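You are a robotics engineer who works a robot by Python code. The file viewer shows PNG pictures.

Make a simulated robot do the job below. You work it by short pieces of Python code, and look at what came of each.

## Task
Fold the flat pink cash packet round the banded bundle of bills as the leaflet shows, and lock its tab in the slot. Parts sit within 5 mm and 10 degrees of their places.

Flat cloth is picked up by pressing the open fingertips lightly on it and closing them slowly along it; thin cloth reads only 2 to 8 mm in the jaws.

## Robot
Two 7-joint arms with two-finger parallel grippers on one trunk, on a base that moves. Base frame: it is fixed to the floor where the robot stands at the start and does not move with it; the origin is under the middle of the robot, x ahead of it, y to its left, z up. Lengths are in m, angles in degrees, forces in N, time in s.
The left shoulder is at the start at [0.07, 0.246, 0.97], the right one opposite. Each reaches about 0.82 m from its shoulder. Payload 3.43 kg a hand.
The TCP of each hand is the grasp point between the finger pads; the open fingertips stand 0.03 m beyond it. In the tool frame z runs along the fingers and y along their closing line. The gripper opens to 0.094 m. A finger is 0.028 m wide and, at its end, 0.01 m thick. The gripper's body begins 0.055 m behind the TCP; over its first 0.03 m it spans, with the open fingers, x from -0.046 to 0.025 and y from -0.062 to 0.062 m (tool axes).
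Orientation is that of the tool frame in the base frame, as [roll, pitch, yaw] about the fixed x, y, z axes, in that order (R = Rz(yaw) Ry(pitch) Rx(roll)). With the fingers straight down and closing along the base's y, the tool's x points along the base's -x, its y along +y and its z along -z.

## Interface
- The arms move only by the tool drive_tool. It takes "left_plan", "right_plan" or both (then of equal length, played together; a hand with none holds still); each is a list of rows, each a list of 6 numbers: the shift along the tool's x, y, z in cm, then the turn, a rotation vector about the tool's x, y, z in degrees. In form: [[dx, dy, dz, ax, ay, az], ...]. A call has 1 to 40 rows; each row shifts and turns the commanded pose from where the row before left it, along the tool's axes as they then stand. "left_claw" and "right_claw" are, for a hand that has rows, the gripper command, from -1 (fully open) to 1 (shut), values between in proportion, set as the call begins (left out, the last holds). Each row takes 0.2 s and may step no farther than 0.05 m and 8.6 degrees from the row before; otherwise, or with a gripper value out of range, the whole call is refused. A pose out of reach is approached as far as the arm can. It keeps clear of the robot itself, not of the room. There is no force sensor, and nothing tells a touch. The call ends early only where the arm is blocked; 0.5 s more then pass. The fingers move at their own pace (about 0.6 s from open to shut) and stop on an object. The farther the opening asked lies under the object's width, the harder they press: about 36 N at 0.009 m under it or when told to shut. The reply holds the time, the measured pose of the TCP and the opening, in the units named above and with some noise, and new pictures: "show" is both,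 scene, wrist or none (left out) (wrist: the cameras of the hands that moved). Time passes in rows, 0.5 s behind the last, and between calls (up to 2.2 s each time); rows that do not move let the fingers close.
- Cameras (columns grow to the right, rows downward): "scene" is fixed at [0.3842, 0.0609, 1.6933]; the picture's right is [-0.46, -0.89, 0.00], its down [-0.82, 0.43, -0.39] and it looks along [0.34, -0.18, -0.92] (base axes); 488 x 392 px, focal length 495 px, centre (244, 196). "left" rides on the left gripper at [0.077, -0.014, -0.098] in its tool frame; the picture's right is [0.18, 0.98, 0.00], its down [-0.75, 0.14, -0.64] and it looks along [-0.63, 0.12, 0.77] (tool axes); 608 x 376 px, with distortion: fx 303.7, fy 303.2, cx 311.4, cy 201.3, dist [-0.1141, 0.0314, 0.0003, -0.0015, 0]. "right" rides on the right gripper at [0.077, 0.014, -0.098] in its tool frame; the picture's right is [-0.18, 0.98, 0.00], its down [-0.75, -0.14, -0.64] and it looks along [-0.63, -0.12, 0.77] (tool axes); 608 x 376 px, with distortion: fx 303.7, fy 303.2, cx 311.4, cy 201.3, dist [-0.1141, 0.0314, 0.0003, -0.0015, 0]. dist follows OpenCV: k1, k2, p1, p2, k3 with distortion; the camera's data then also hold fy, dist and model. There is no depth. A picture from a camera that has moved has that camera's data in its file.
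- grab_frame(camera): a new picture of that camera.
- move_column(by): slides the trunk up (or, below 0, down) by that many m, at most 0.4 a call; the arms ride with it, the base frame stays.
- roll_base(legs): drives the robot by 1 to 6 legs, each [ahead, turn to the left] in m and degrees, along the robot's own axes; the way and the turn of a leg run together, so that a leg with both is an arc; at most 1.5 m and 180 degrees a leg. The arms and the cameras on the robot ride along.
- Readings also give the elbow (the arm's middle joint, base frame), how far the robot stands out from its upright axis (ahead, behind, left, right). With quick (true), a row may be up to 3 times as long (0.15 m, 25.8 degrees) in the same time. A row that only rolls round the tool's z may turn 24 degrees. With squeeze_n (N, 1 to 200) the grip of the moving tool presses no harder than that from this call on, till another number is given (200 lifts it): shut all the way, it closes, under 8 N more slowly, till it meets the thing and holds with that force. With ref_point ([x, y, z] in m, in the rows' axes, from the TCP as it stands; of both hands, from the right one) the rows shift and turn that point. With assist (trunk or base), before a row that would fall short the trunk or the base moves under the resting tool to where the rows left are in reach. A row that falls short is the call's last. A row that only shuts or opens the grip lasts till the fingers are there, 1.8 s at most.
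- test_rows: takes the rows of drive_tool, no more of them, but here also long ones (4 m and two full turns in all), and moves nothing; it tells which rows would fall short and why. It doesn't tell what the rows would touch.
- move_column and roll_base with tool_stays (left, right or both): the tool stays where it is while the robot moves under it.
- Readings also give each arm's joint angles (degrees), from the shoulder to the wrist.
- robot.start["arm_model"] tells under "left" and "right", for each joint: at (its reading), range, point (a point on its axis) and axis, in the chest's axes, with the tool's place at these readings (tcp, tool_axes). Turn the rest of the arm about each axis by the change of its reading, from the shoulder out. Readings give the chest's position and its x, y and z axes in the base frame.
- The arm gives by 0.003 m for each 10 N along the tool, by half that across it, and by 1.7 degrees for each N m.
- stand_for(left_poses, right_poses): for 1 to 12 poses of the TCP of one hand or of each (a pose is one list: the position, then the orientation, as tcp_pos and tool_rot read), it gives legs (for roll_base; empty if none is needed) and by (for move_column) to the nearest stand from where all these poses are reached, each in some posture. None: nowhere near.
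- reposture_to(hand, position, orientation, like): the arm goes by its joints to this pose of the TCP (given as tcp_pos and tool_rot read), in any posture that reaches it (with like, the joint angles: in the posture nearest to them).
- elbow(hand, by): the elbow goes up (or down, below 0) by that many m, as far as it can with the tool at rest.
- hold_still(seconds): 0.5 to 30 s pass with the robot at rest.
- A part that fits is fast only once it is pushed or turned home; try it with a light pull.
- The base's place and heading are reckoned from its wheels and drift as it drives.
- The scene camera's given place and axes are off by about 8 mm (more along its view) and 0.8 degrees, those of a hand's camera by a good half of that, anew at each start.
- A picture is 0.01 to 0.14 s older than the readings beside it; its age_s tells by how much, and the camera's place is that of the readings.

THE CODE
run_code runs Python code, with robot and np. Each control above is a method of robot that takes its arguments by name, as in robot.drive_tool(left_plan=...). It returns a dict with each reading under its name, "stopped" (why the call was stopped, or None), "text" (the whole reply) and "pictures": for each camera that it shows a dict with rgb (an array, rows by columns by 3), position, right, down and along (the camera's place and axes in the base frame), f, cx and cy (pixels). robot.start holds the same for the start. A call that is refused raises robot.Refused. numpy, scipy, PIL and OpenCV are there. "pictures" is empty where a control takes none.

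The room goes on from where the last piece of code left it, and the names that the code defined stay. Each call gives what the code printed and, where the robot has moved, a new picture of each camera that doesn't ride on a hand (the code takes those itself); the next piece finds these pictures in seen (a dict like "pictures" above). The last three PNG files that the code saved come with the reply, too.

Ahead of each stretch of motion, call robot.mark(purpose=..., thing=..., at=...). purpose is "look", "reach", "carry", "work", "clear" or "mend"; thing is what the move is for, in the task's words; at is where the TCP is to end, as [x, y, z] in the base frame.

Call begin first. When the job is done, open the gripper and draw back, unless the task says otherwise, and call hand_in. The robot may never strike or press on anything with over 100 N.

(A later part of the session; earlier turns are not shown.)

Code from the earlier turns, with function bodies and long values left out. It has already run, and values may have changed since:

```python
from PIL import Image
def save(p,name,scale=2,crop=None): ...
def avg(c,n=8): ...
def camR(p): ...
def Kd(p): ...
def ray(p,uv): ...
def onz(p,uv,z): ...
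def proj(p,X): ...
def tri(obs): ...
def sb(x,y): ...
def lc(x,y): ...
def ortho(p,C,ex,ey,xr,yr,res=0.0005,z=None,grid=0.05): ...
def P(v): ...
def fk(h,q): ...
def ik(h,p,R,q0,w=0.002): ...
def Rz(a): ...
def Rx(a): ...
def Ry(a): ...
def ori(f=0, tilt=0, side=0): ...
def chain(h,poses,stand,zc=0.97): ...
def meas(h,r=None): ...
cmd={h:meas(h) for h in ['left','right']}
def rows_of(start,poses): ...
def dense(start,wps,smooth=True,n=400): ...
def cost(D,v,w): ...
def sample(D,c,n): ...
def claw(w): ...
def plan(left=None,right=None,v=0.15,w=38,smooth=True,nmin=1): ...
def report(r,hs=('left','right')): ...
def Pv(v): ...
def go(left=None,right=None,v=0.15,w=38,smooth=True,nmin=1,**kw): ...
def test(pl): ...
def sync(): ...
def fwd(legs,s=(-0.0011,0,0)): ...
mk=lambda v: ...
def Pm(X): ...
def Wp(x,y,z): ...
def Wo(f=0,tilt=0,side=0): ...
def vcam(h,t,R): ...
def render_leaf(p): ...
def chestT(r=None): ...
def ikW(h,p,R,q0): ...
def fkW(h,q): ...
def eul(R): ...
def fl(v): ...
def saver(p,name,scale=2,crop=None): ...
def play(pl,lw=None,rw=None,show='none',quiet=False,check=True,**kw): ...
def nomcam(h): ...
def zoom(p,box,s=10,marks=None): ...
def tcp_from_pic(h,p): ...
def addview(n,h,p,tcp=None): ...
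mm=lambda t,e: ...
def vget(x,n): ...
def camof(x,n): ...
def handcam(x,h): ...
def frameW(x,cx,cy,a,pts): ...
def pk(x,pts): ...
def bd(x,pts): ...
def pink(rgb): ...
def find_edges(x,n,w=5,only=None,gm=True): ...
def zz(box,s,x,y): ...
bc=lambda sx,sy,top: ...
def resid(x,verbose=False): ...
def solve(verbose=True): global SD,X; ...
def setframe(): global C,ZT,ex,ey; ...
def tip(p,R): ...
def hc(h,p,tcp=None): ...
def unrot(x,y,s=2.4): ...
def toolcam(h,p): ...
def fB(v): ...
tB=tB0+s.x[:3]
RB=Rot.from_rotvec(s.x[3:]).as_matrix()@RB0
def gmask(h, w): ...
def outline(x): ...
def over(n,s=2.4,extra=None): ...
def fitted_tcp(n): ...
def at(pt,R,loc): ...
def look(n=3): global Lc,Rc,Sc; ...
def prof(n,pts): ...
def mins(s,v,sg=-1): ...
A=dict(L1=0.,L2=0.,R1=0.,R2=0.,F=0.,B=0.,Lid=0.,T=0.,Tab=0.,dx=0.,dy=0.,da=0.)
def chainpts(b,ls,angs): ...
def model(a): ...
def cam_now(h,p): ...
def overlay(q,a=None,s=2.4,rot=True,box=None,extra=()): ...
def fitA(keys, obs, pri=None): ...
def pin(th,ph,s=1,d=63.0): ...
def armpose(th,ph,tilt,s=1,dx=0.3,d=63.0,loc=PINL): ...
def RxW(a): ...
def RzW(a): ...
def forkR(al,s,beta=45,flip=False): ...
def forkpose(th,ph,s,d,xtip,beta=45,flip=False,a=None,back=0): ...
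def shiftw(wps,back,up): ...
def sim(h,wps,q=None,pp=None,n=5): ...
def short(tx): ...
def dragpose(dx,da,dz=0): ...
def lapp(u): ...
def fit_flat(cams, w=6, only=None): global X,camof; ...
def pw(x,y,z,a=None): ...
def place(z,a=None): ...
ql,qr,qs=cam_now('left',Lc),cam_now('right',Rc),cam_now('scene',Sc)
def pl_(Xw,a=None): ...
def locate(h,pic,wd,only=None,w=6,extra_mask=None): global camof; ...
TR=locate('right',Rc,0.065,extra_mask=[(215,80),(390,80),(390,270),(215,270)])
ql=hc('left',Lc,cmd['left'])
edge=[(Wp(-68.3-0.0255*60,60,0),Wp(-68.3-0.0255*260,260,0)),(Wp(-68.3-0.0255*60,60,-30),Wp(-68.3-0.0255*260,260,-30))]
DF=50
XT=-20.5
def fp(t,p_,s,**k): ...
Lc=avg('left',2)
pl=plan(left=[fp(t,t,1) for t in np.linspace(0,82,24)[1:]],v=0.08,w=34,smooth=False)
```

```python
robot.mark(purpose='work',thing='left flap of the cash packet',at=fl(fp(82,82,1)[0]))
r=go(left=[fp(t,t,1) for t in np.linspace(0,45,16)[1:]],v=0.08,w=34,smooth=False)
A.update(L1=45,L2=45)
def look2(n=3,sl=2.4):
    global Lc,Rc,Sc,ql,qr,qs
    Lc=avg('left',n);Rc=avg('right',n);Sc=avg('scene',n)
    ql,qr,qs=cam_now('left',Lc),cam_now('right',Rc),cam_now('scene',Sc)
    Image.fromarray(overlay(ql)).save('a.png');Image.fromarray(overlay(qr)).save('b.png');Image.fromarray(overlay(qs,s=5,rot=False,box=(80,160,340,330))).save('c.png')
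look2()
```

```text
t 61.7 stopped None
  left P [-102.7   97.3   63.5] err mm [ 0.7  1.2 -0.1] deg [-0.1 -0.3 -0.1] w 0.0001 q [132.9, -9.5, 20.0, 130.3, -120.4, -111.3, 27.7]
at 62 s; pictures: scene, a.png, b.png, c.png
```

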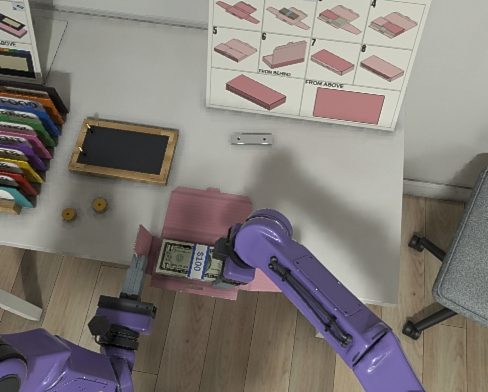

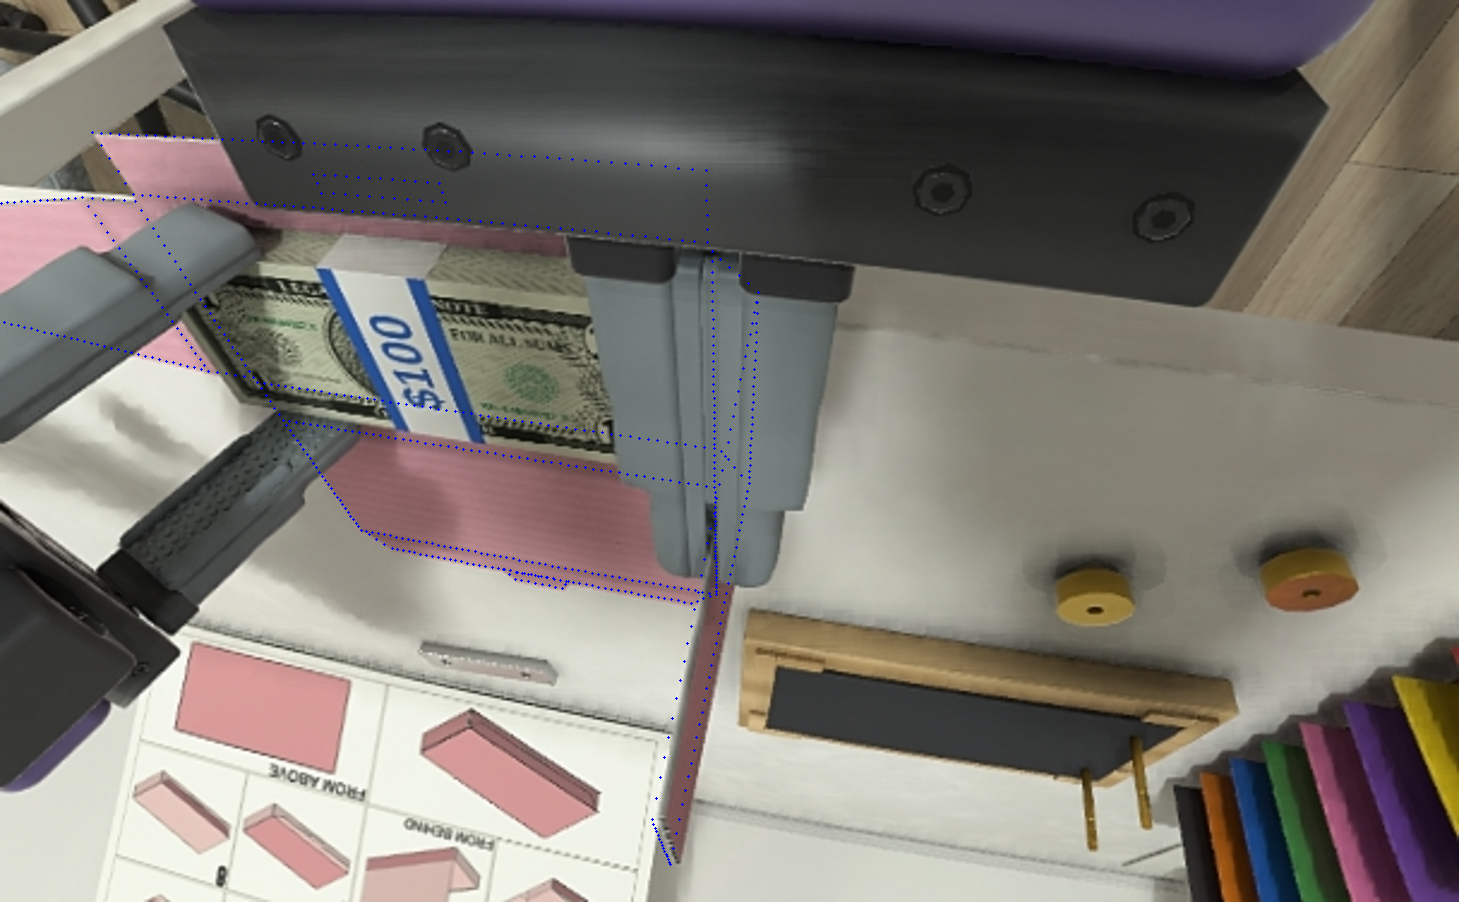

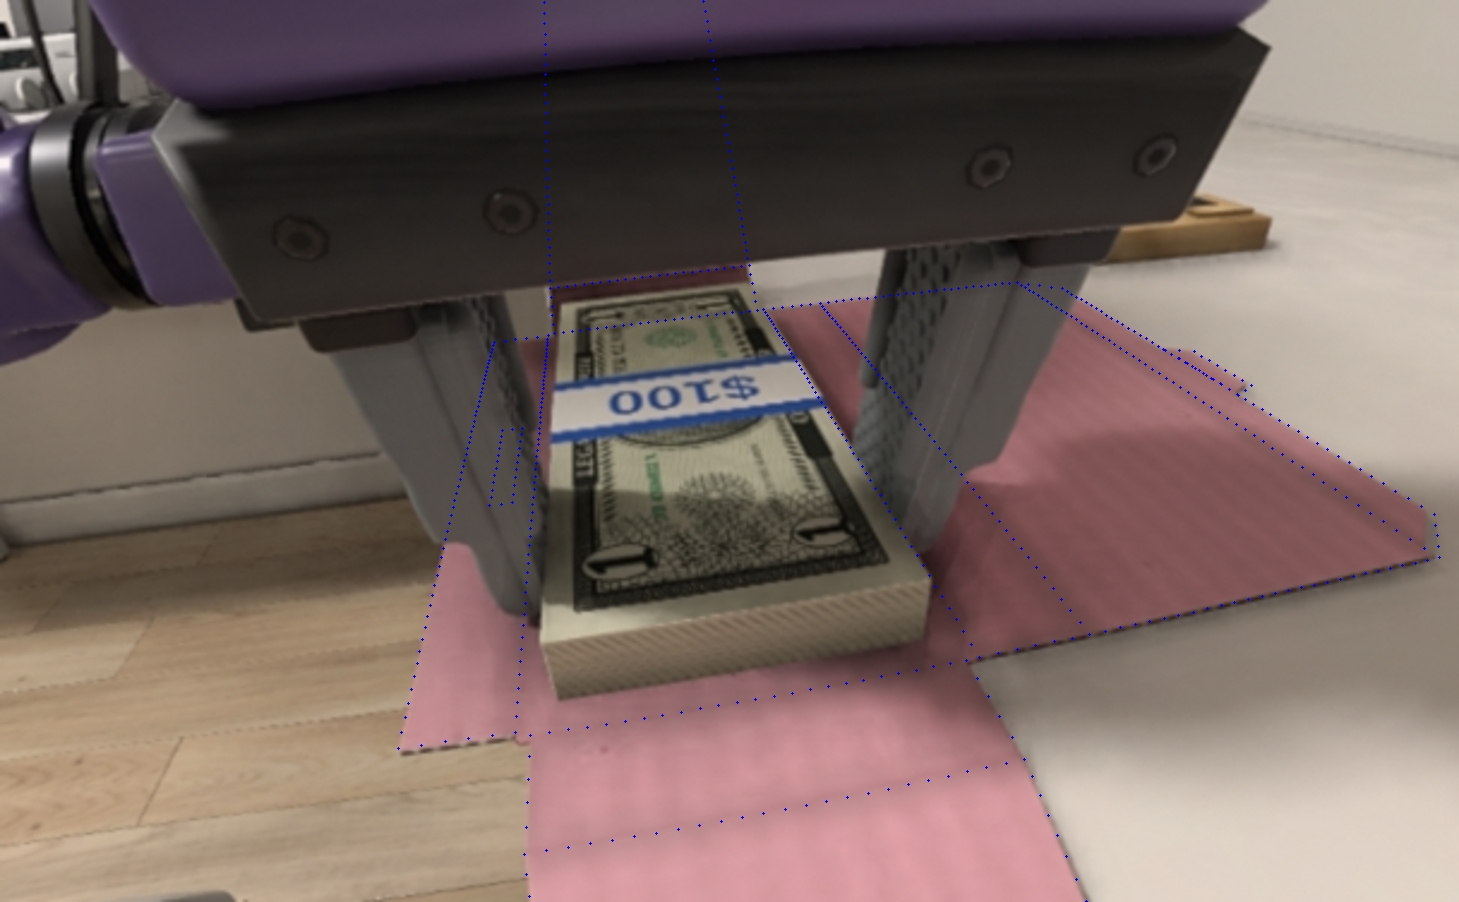

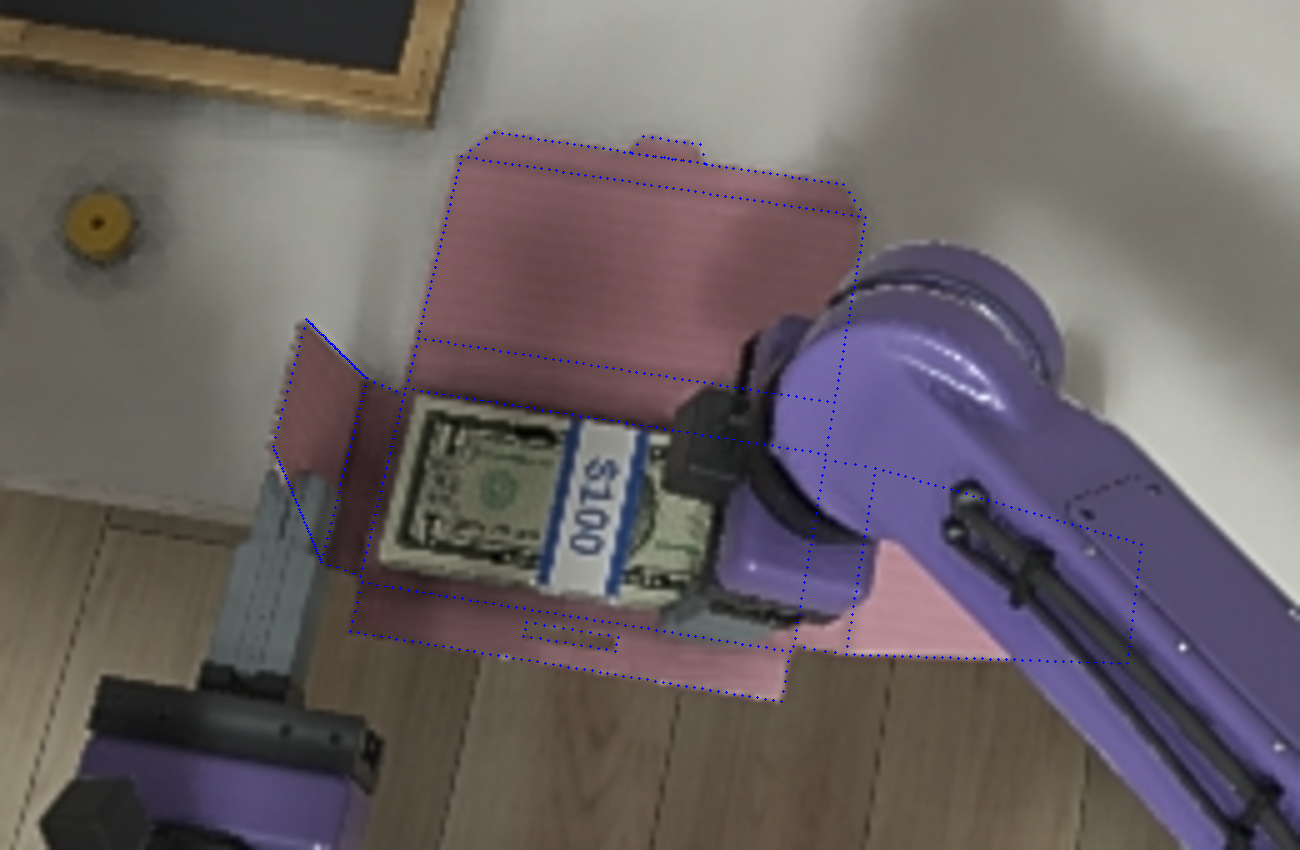

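```python
r=go(left=[fp(t,t,1) for t in np.linspace(45,82,14)[1:]],v=0.08,w=34,smooth=False)
A.update(L1=82,L2=82)
look2()
```

```text
t 65.0 stopped None
  left P [-103.2   38.5   32.6] err mm [-1.4  1.   0. ] deg [ 0.2 -0.1  0.2] w 0.0001 q [122.2, -9.9, 27.9, 120.7, -114.8, -117.8, -52.2]
at 65 s; pictures: scene, a.png, b.png, c.png
```

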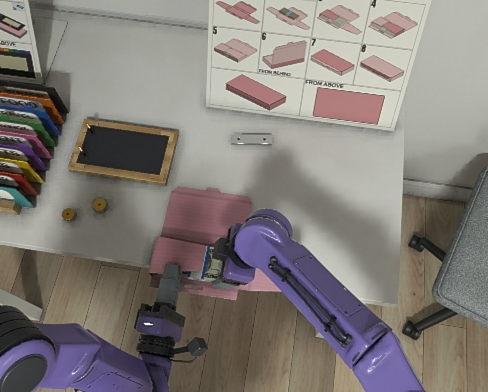

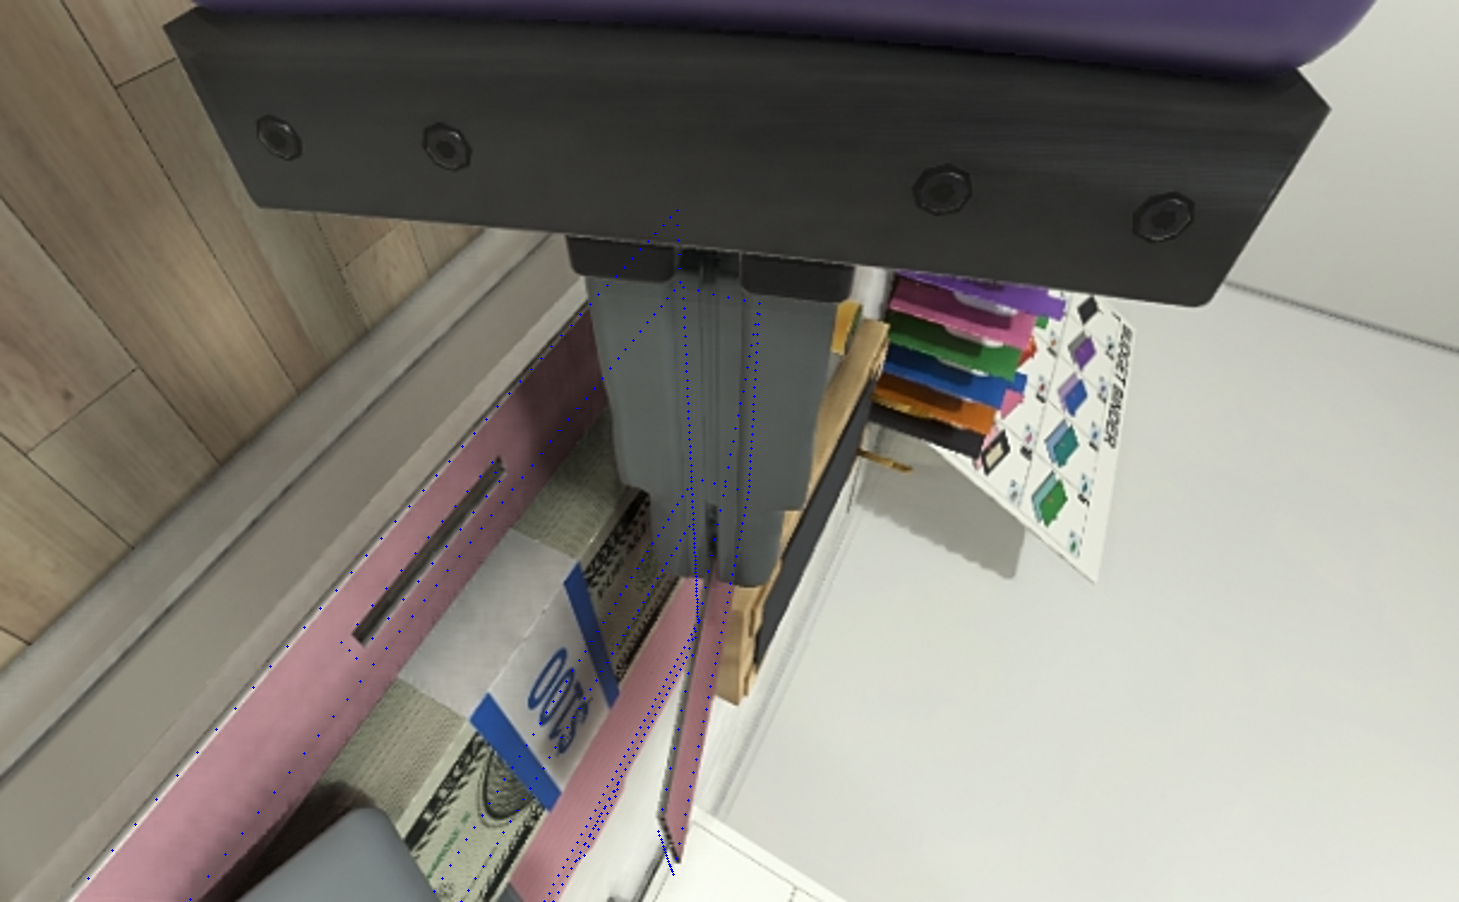

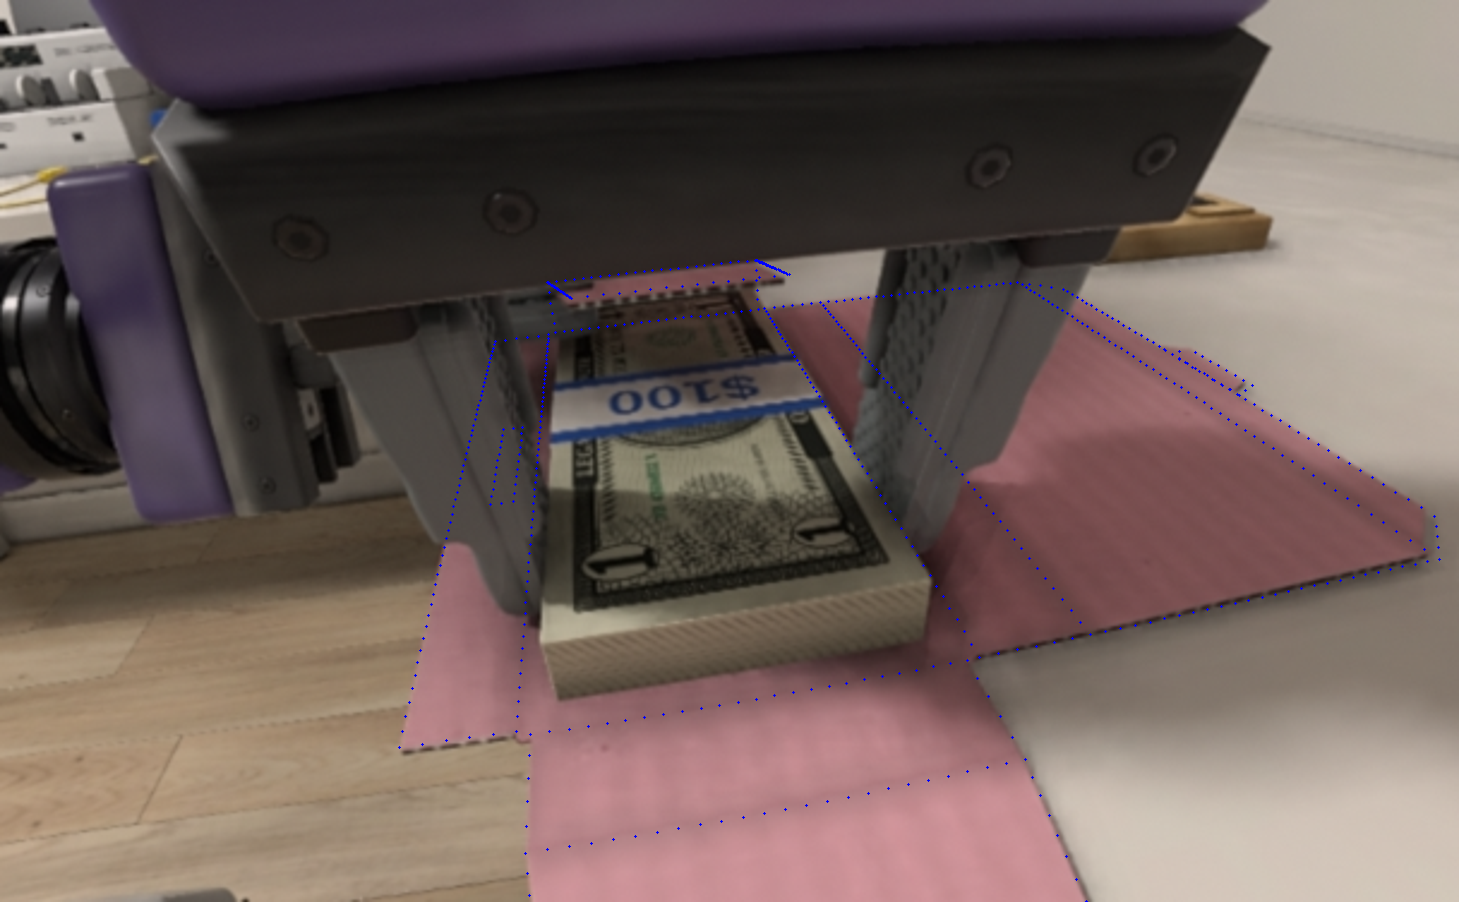

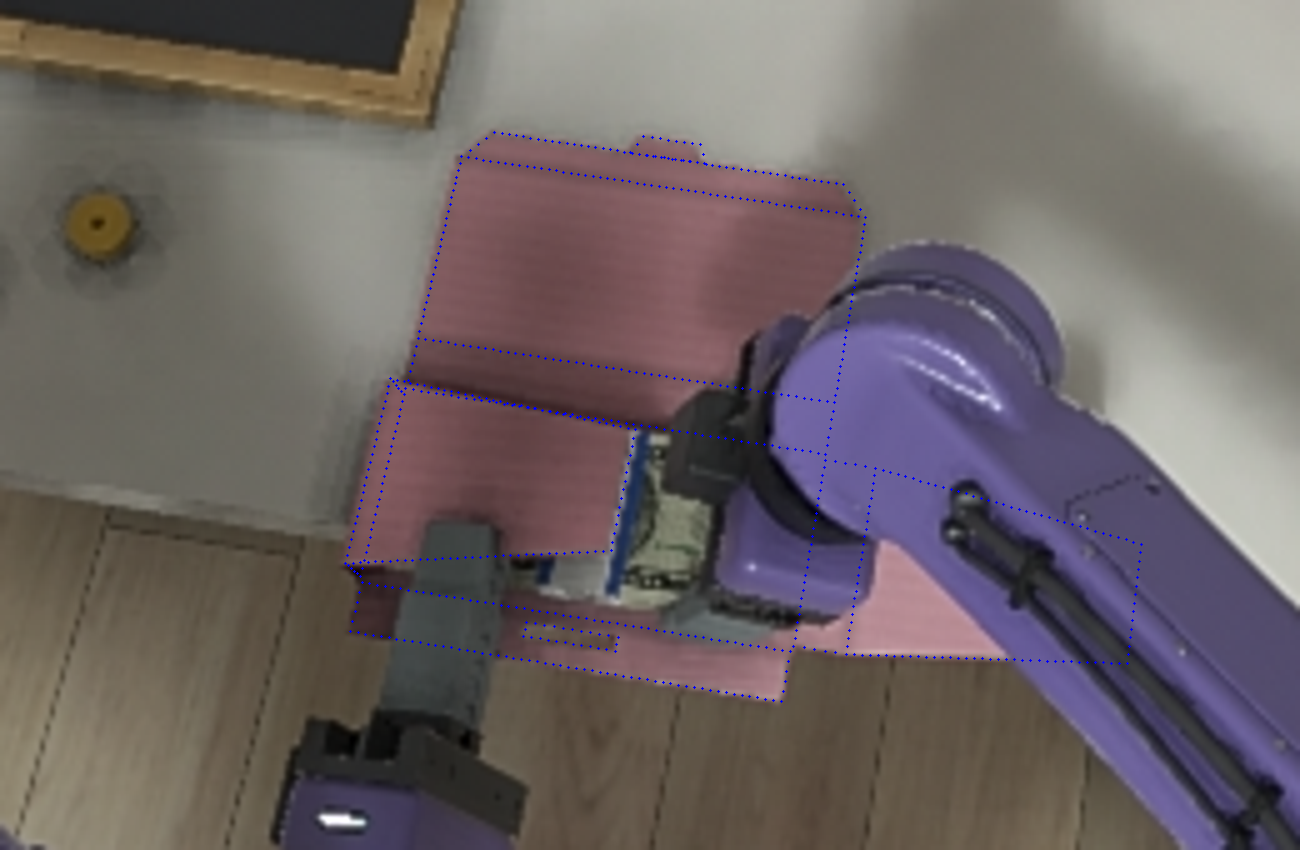

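```python
robot.mark(purpose='clear',thing='left flap of the cash packet',at=fl(fp(82,82,1,back=24,dz=4)[0]))
r=go(left=[fp(82,82,1,back=1,dz=1.5),fp(82,82,1,back=24,dz=3)],v=0.04,lw=0.004,smooth=False)
look2()
```

```text
t 66.3 stopped None
  left P [-127.3   37.5   36.7] err mm [-1.5  0.6  1.1] deg [ 0.1 -0.1 -0.3] w 0.0046 q [122.8, -10.0, 29.6, 124.7, -110.9, -123.2, -48.6]
at 66 s; pictures: scene, a.png, b.png, c.png
```

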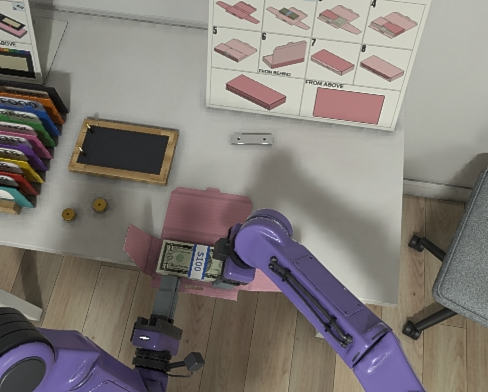

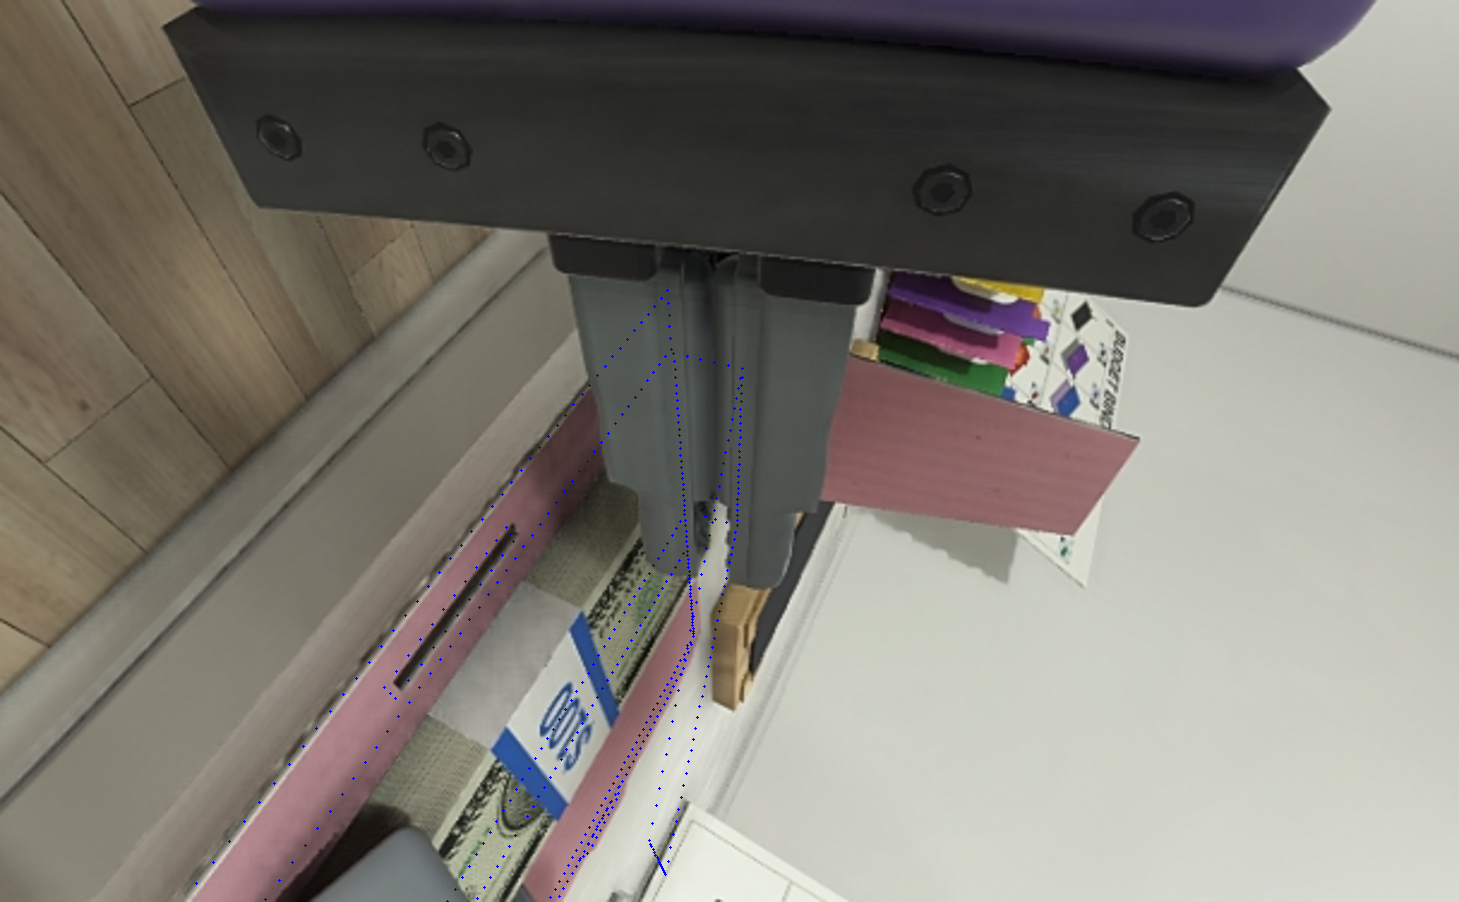

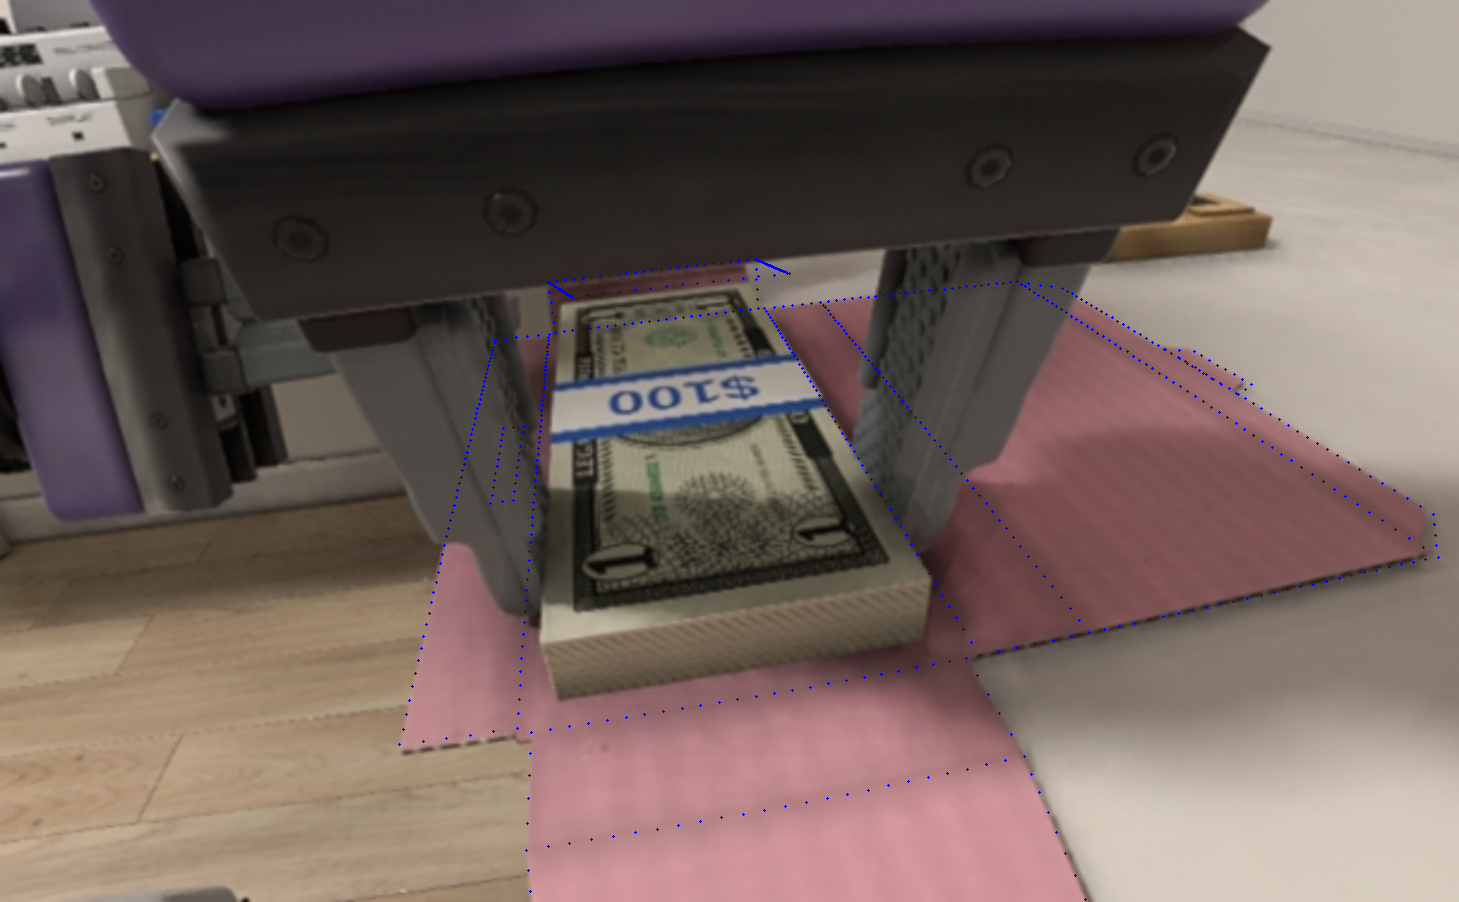

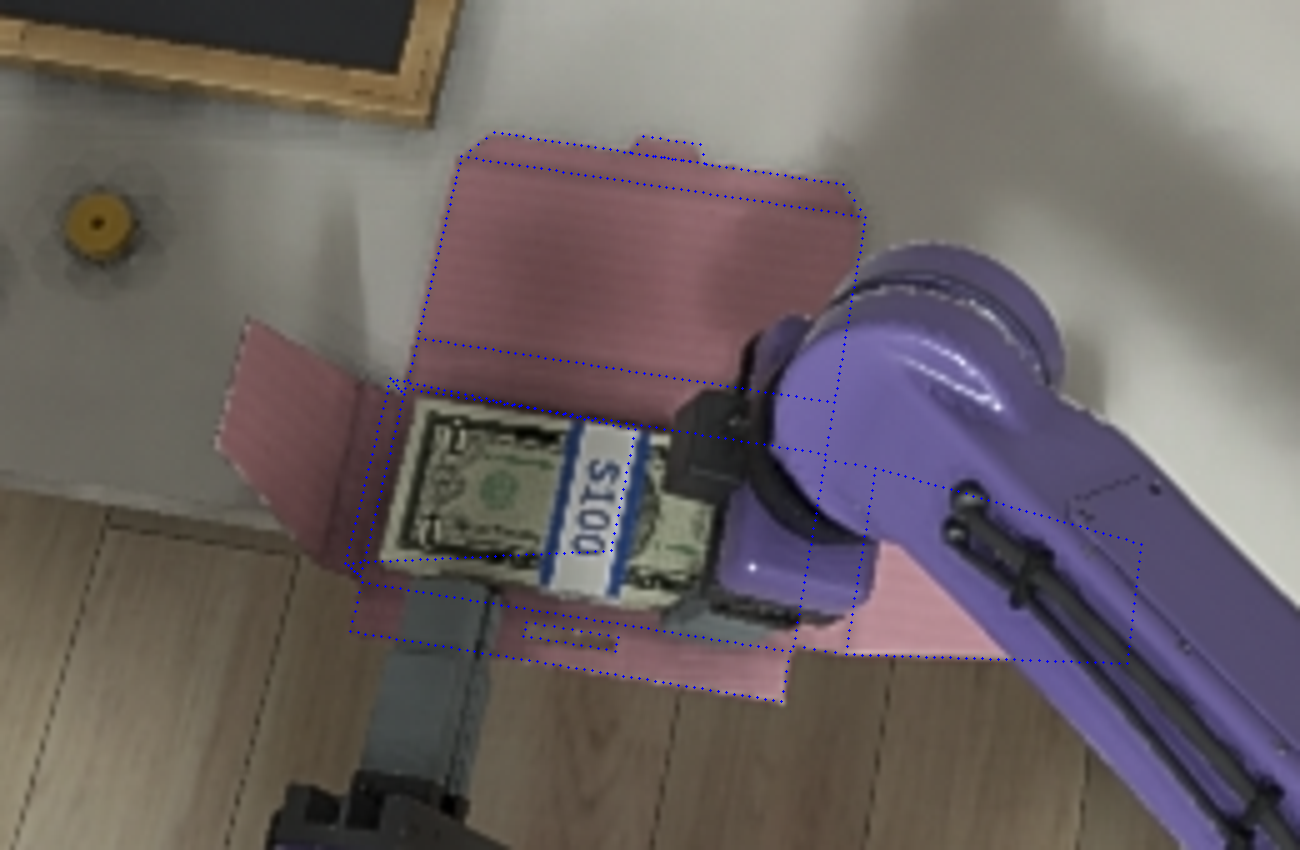

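```python
def sc(x,y): return (80+x/5-.5,160+y/5-.5)
A.update(L1=40,L2=40)
fitA(['L1','L2'],[(ql,'L2f',unrot(1139,438)),(ql,'L2b',unrot(1075,535)),(qs,'L2b',sc(250,317)),(qs,'L2f',sc(215,446)),(qs,'L1b',sc(362,379)),(qs,'L1f',sc(320,563))])
look2()
```

```text
{'L1': (47.3, 2.8), 'L2': (29.6, 3.2)} [ 0.7 -1.5  1.3 -0.  -1.5 -1.1 -1.4 -1.6  1.2 -0.   0.6 -0.1]
at 66 s; pictures: a.png, b.png, c.png
```

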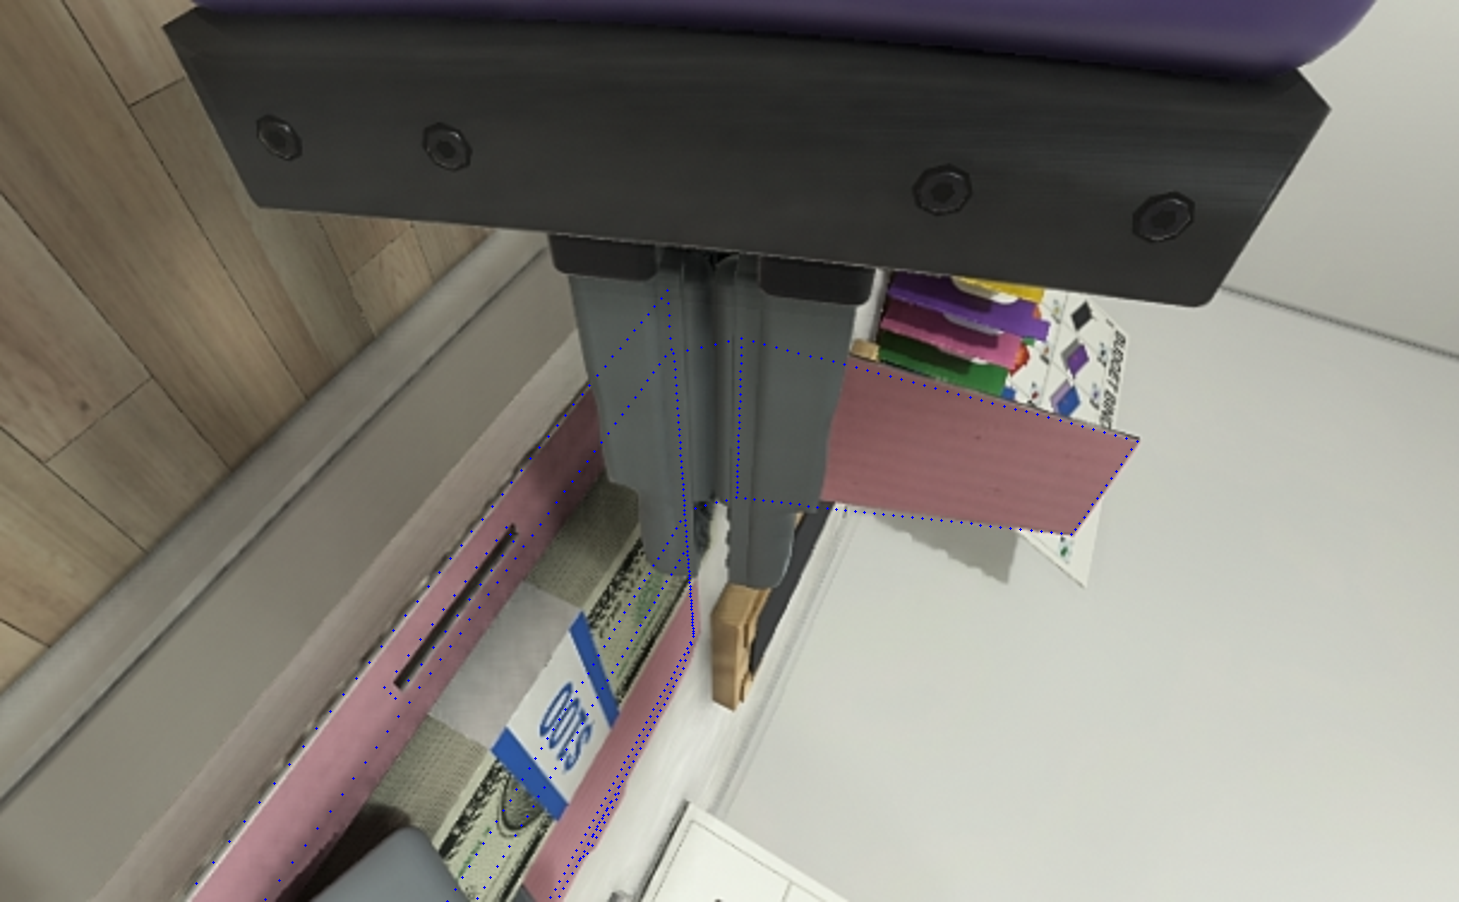

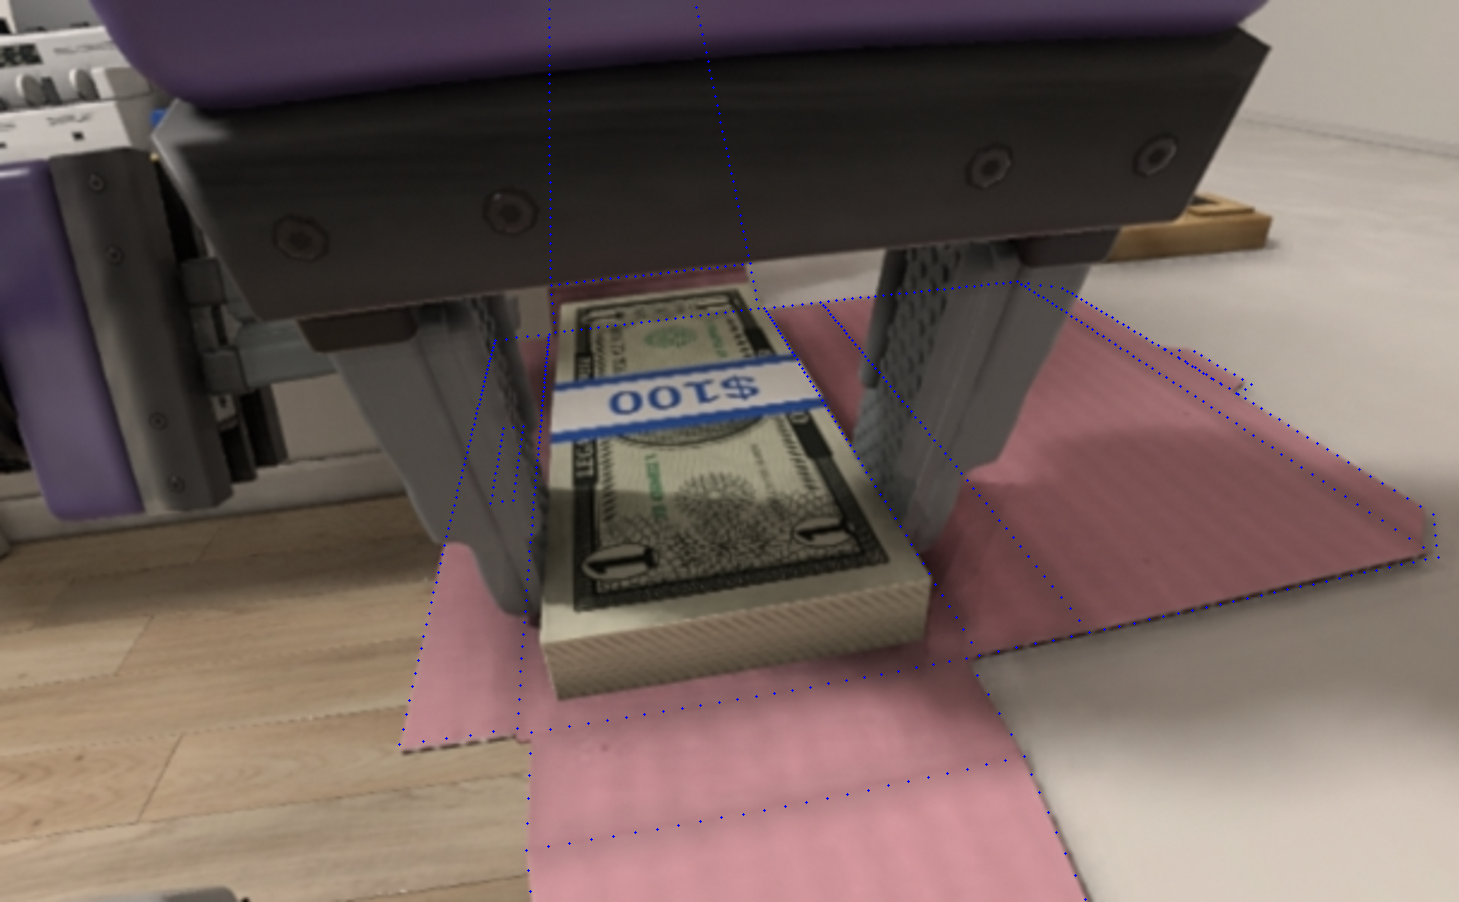

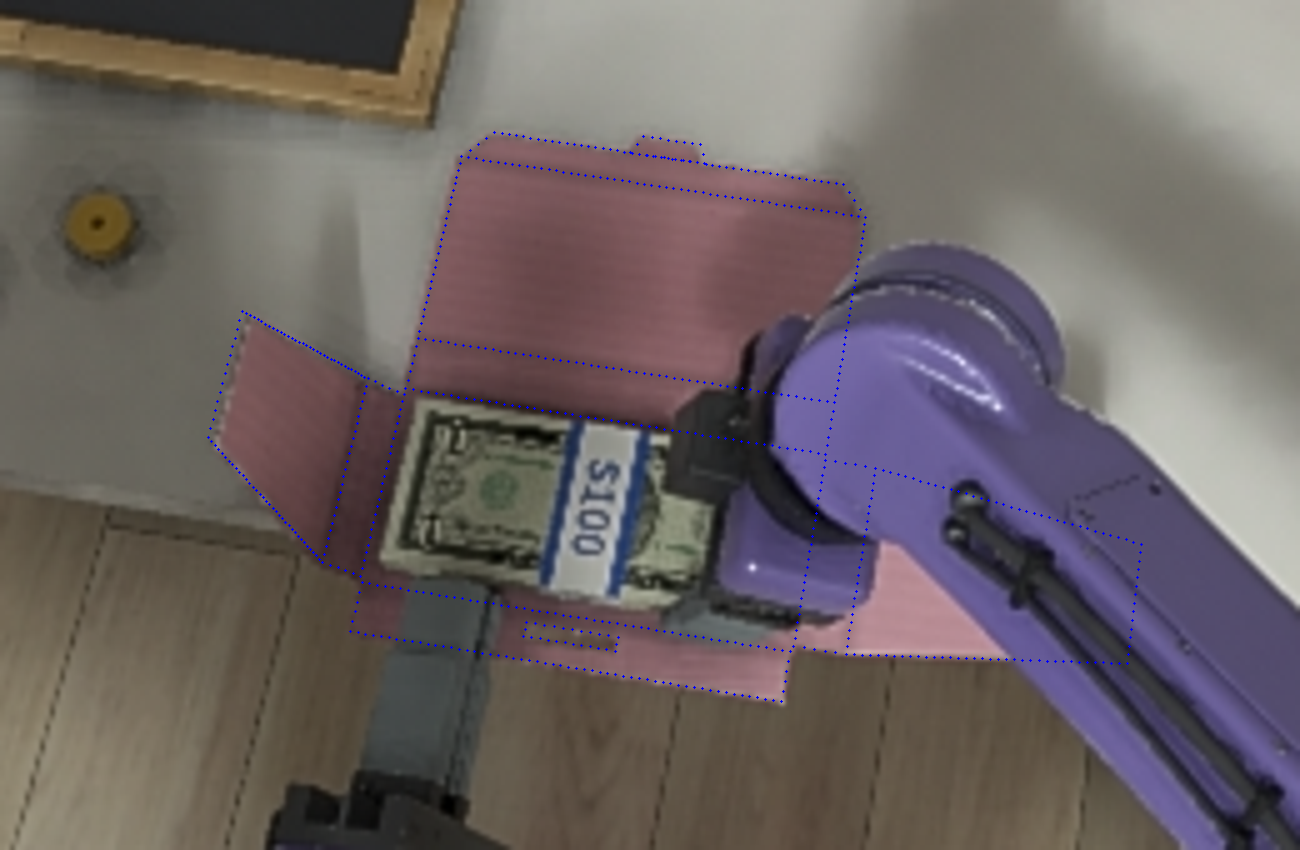

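```python
A.update(L1=40,L2=38)
DF=60;XT=-19.5
robot.mark(purpose='mend',thing='left flap of the cash packet',at=fl(fp(40,38,1)[0]))
r=go(left=[fp(60,60,1,back=27),fp(40,38,1,back=25)],v=0.12,w=38,lw=0.016)
look2()
```

```text
t 69.4 stopped None
  left P [-128.8  109.    73. ] err mm [-1.1 -0.   1.9] deg [ 0.3 -0.3 -0.2] w 0.0155 q [121.0, 22.1, 30.3, 136.2, -134.6, -125.8, 19.4]
at 69 s; pictures: scene, a.png, b.png, c.png
```

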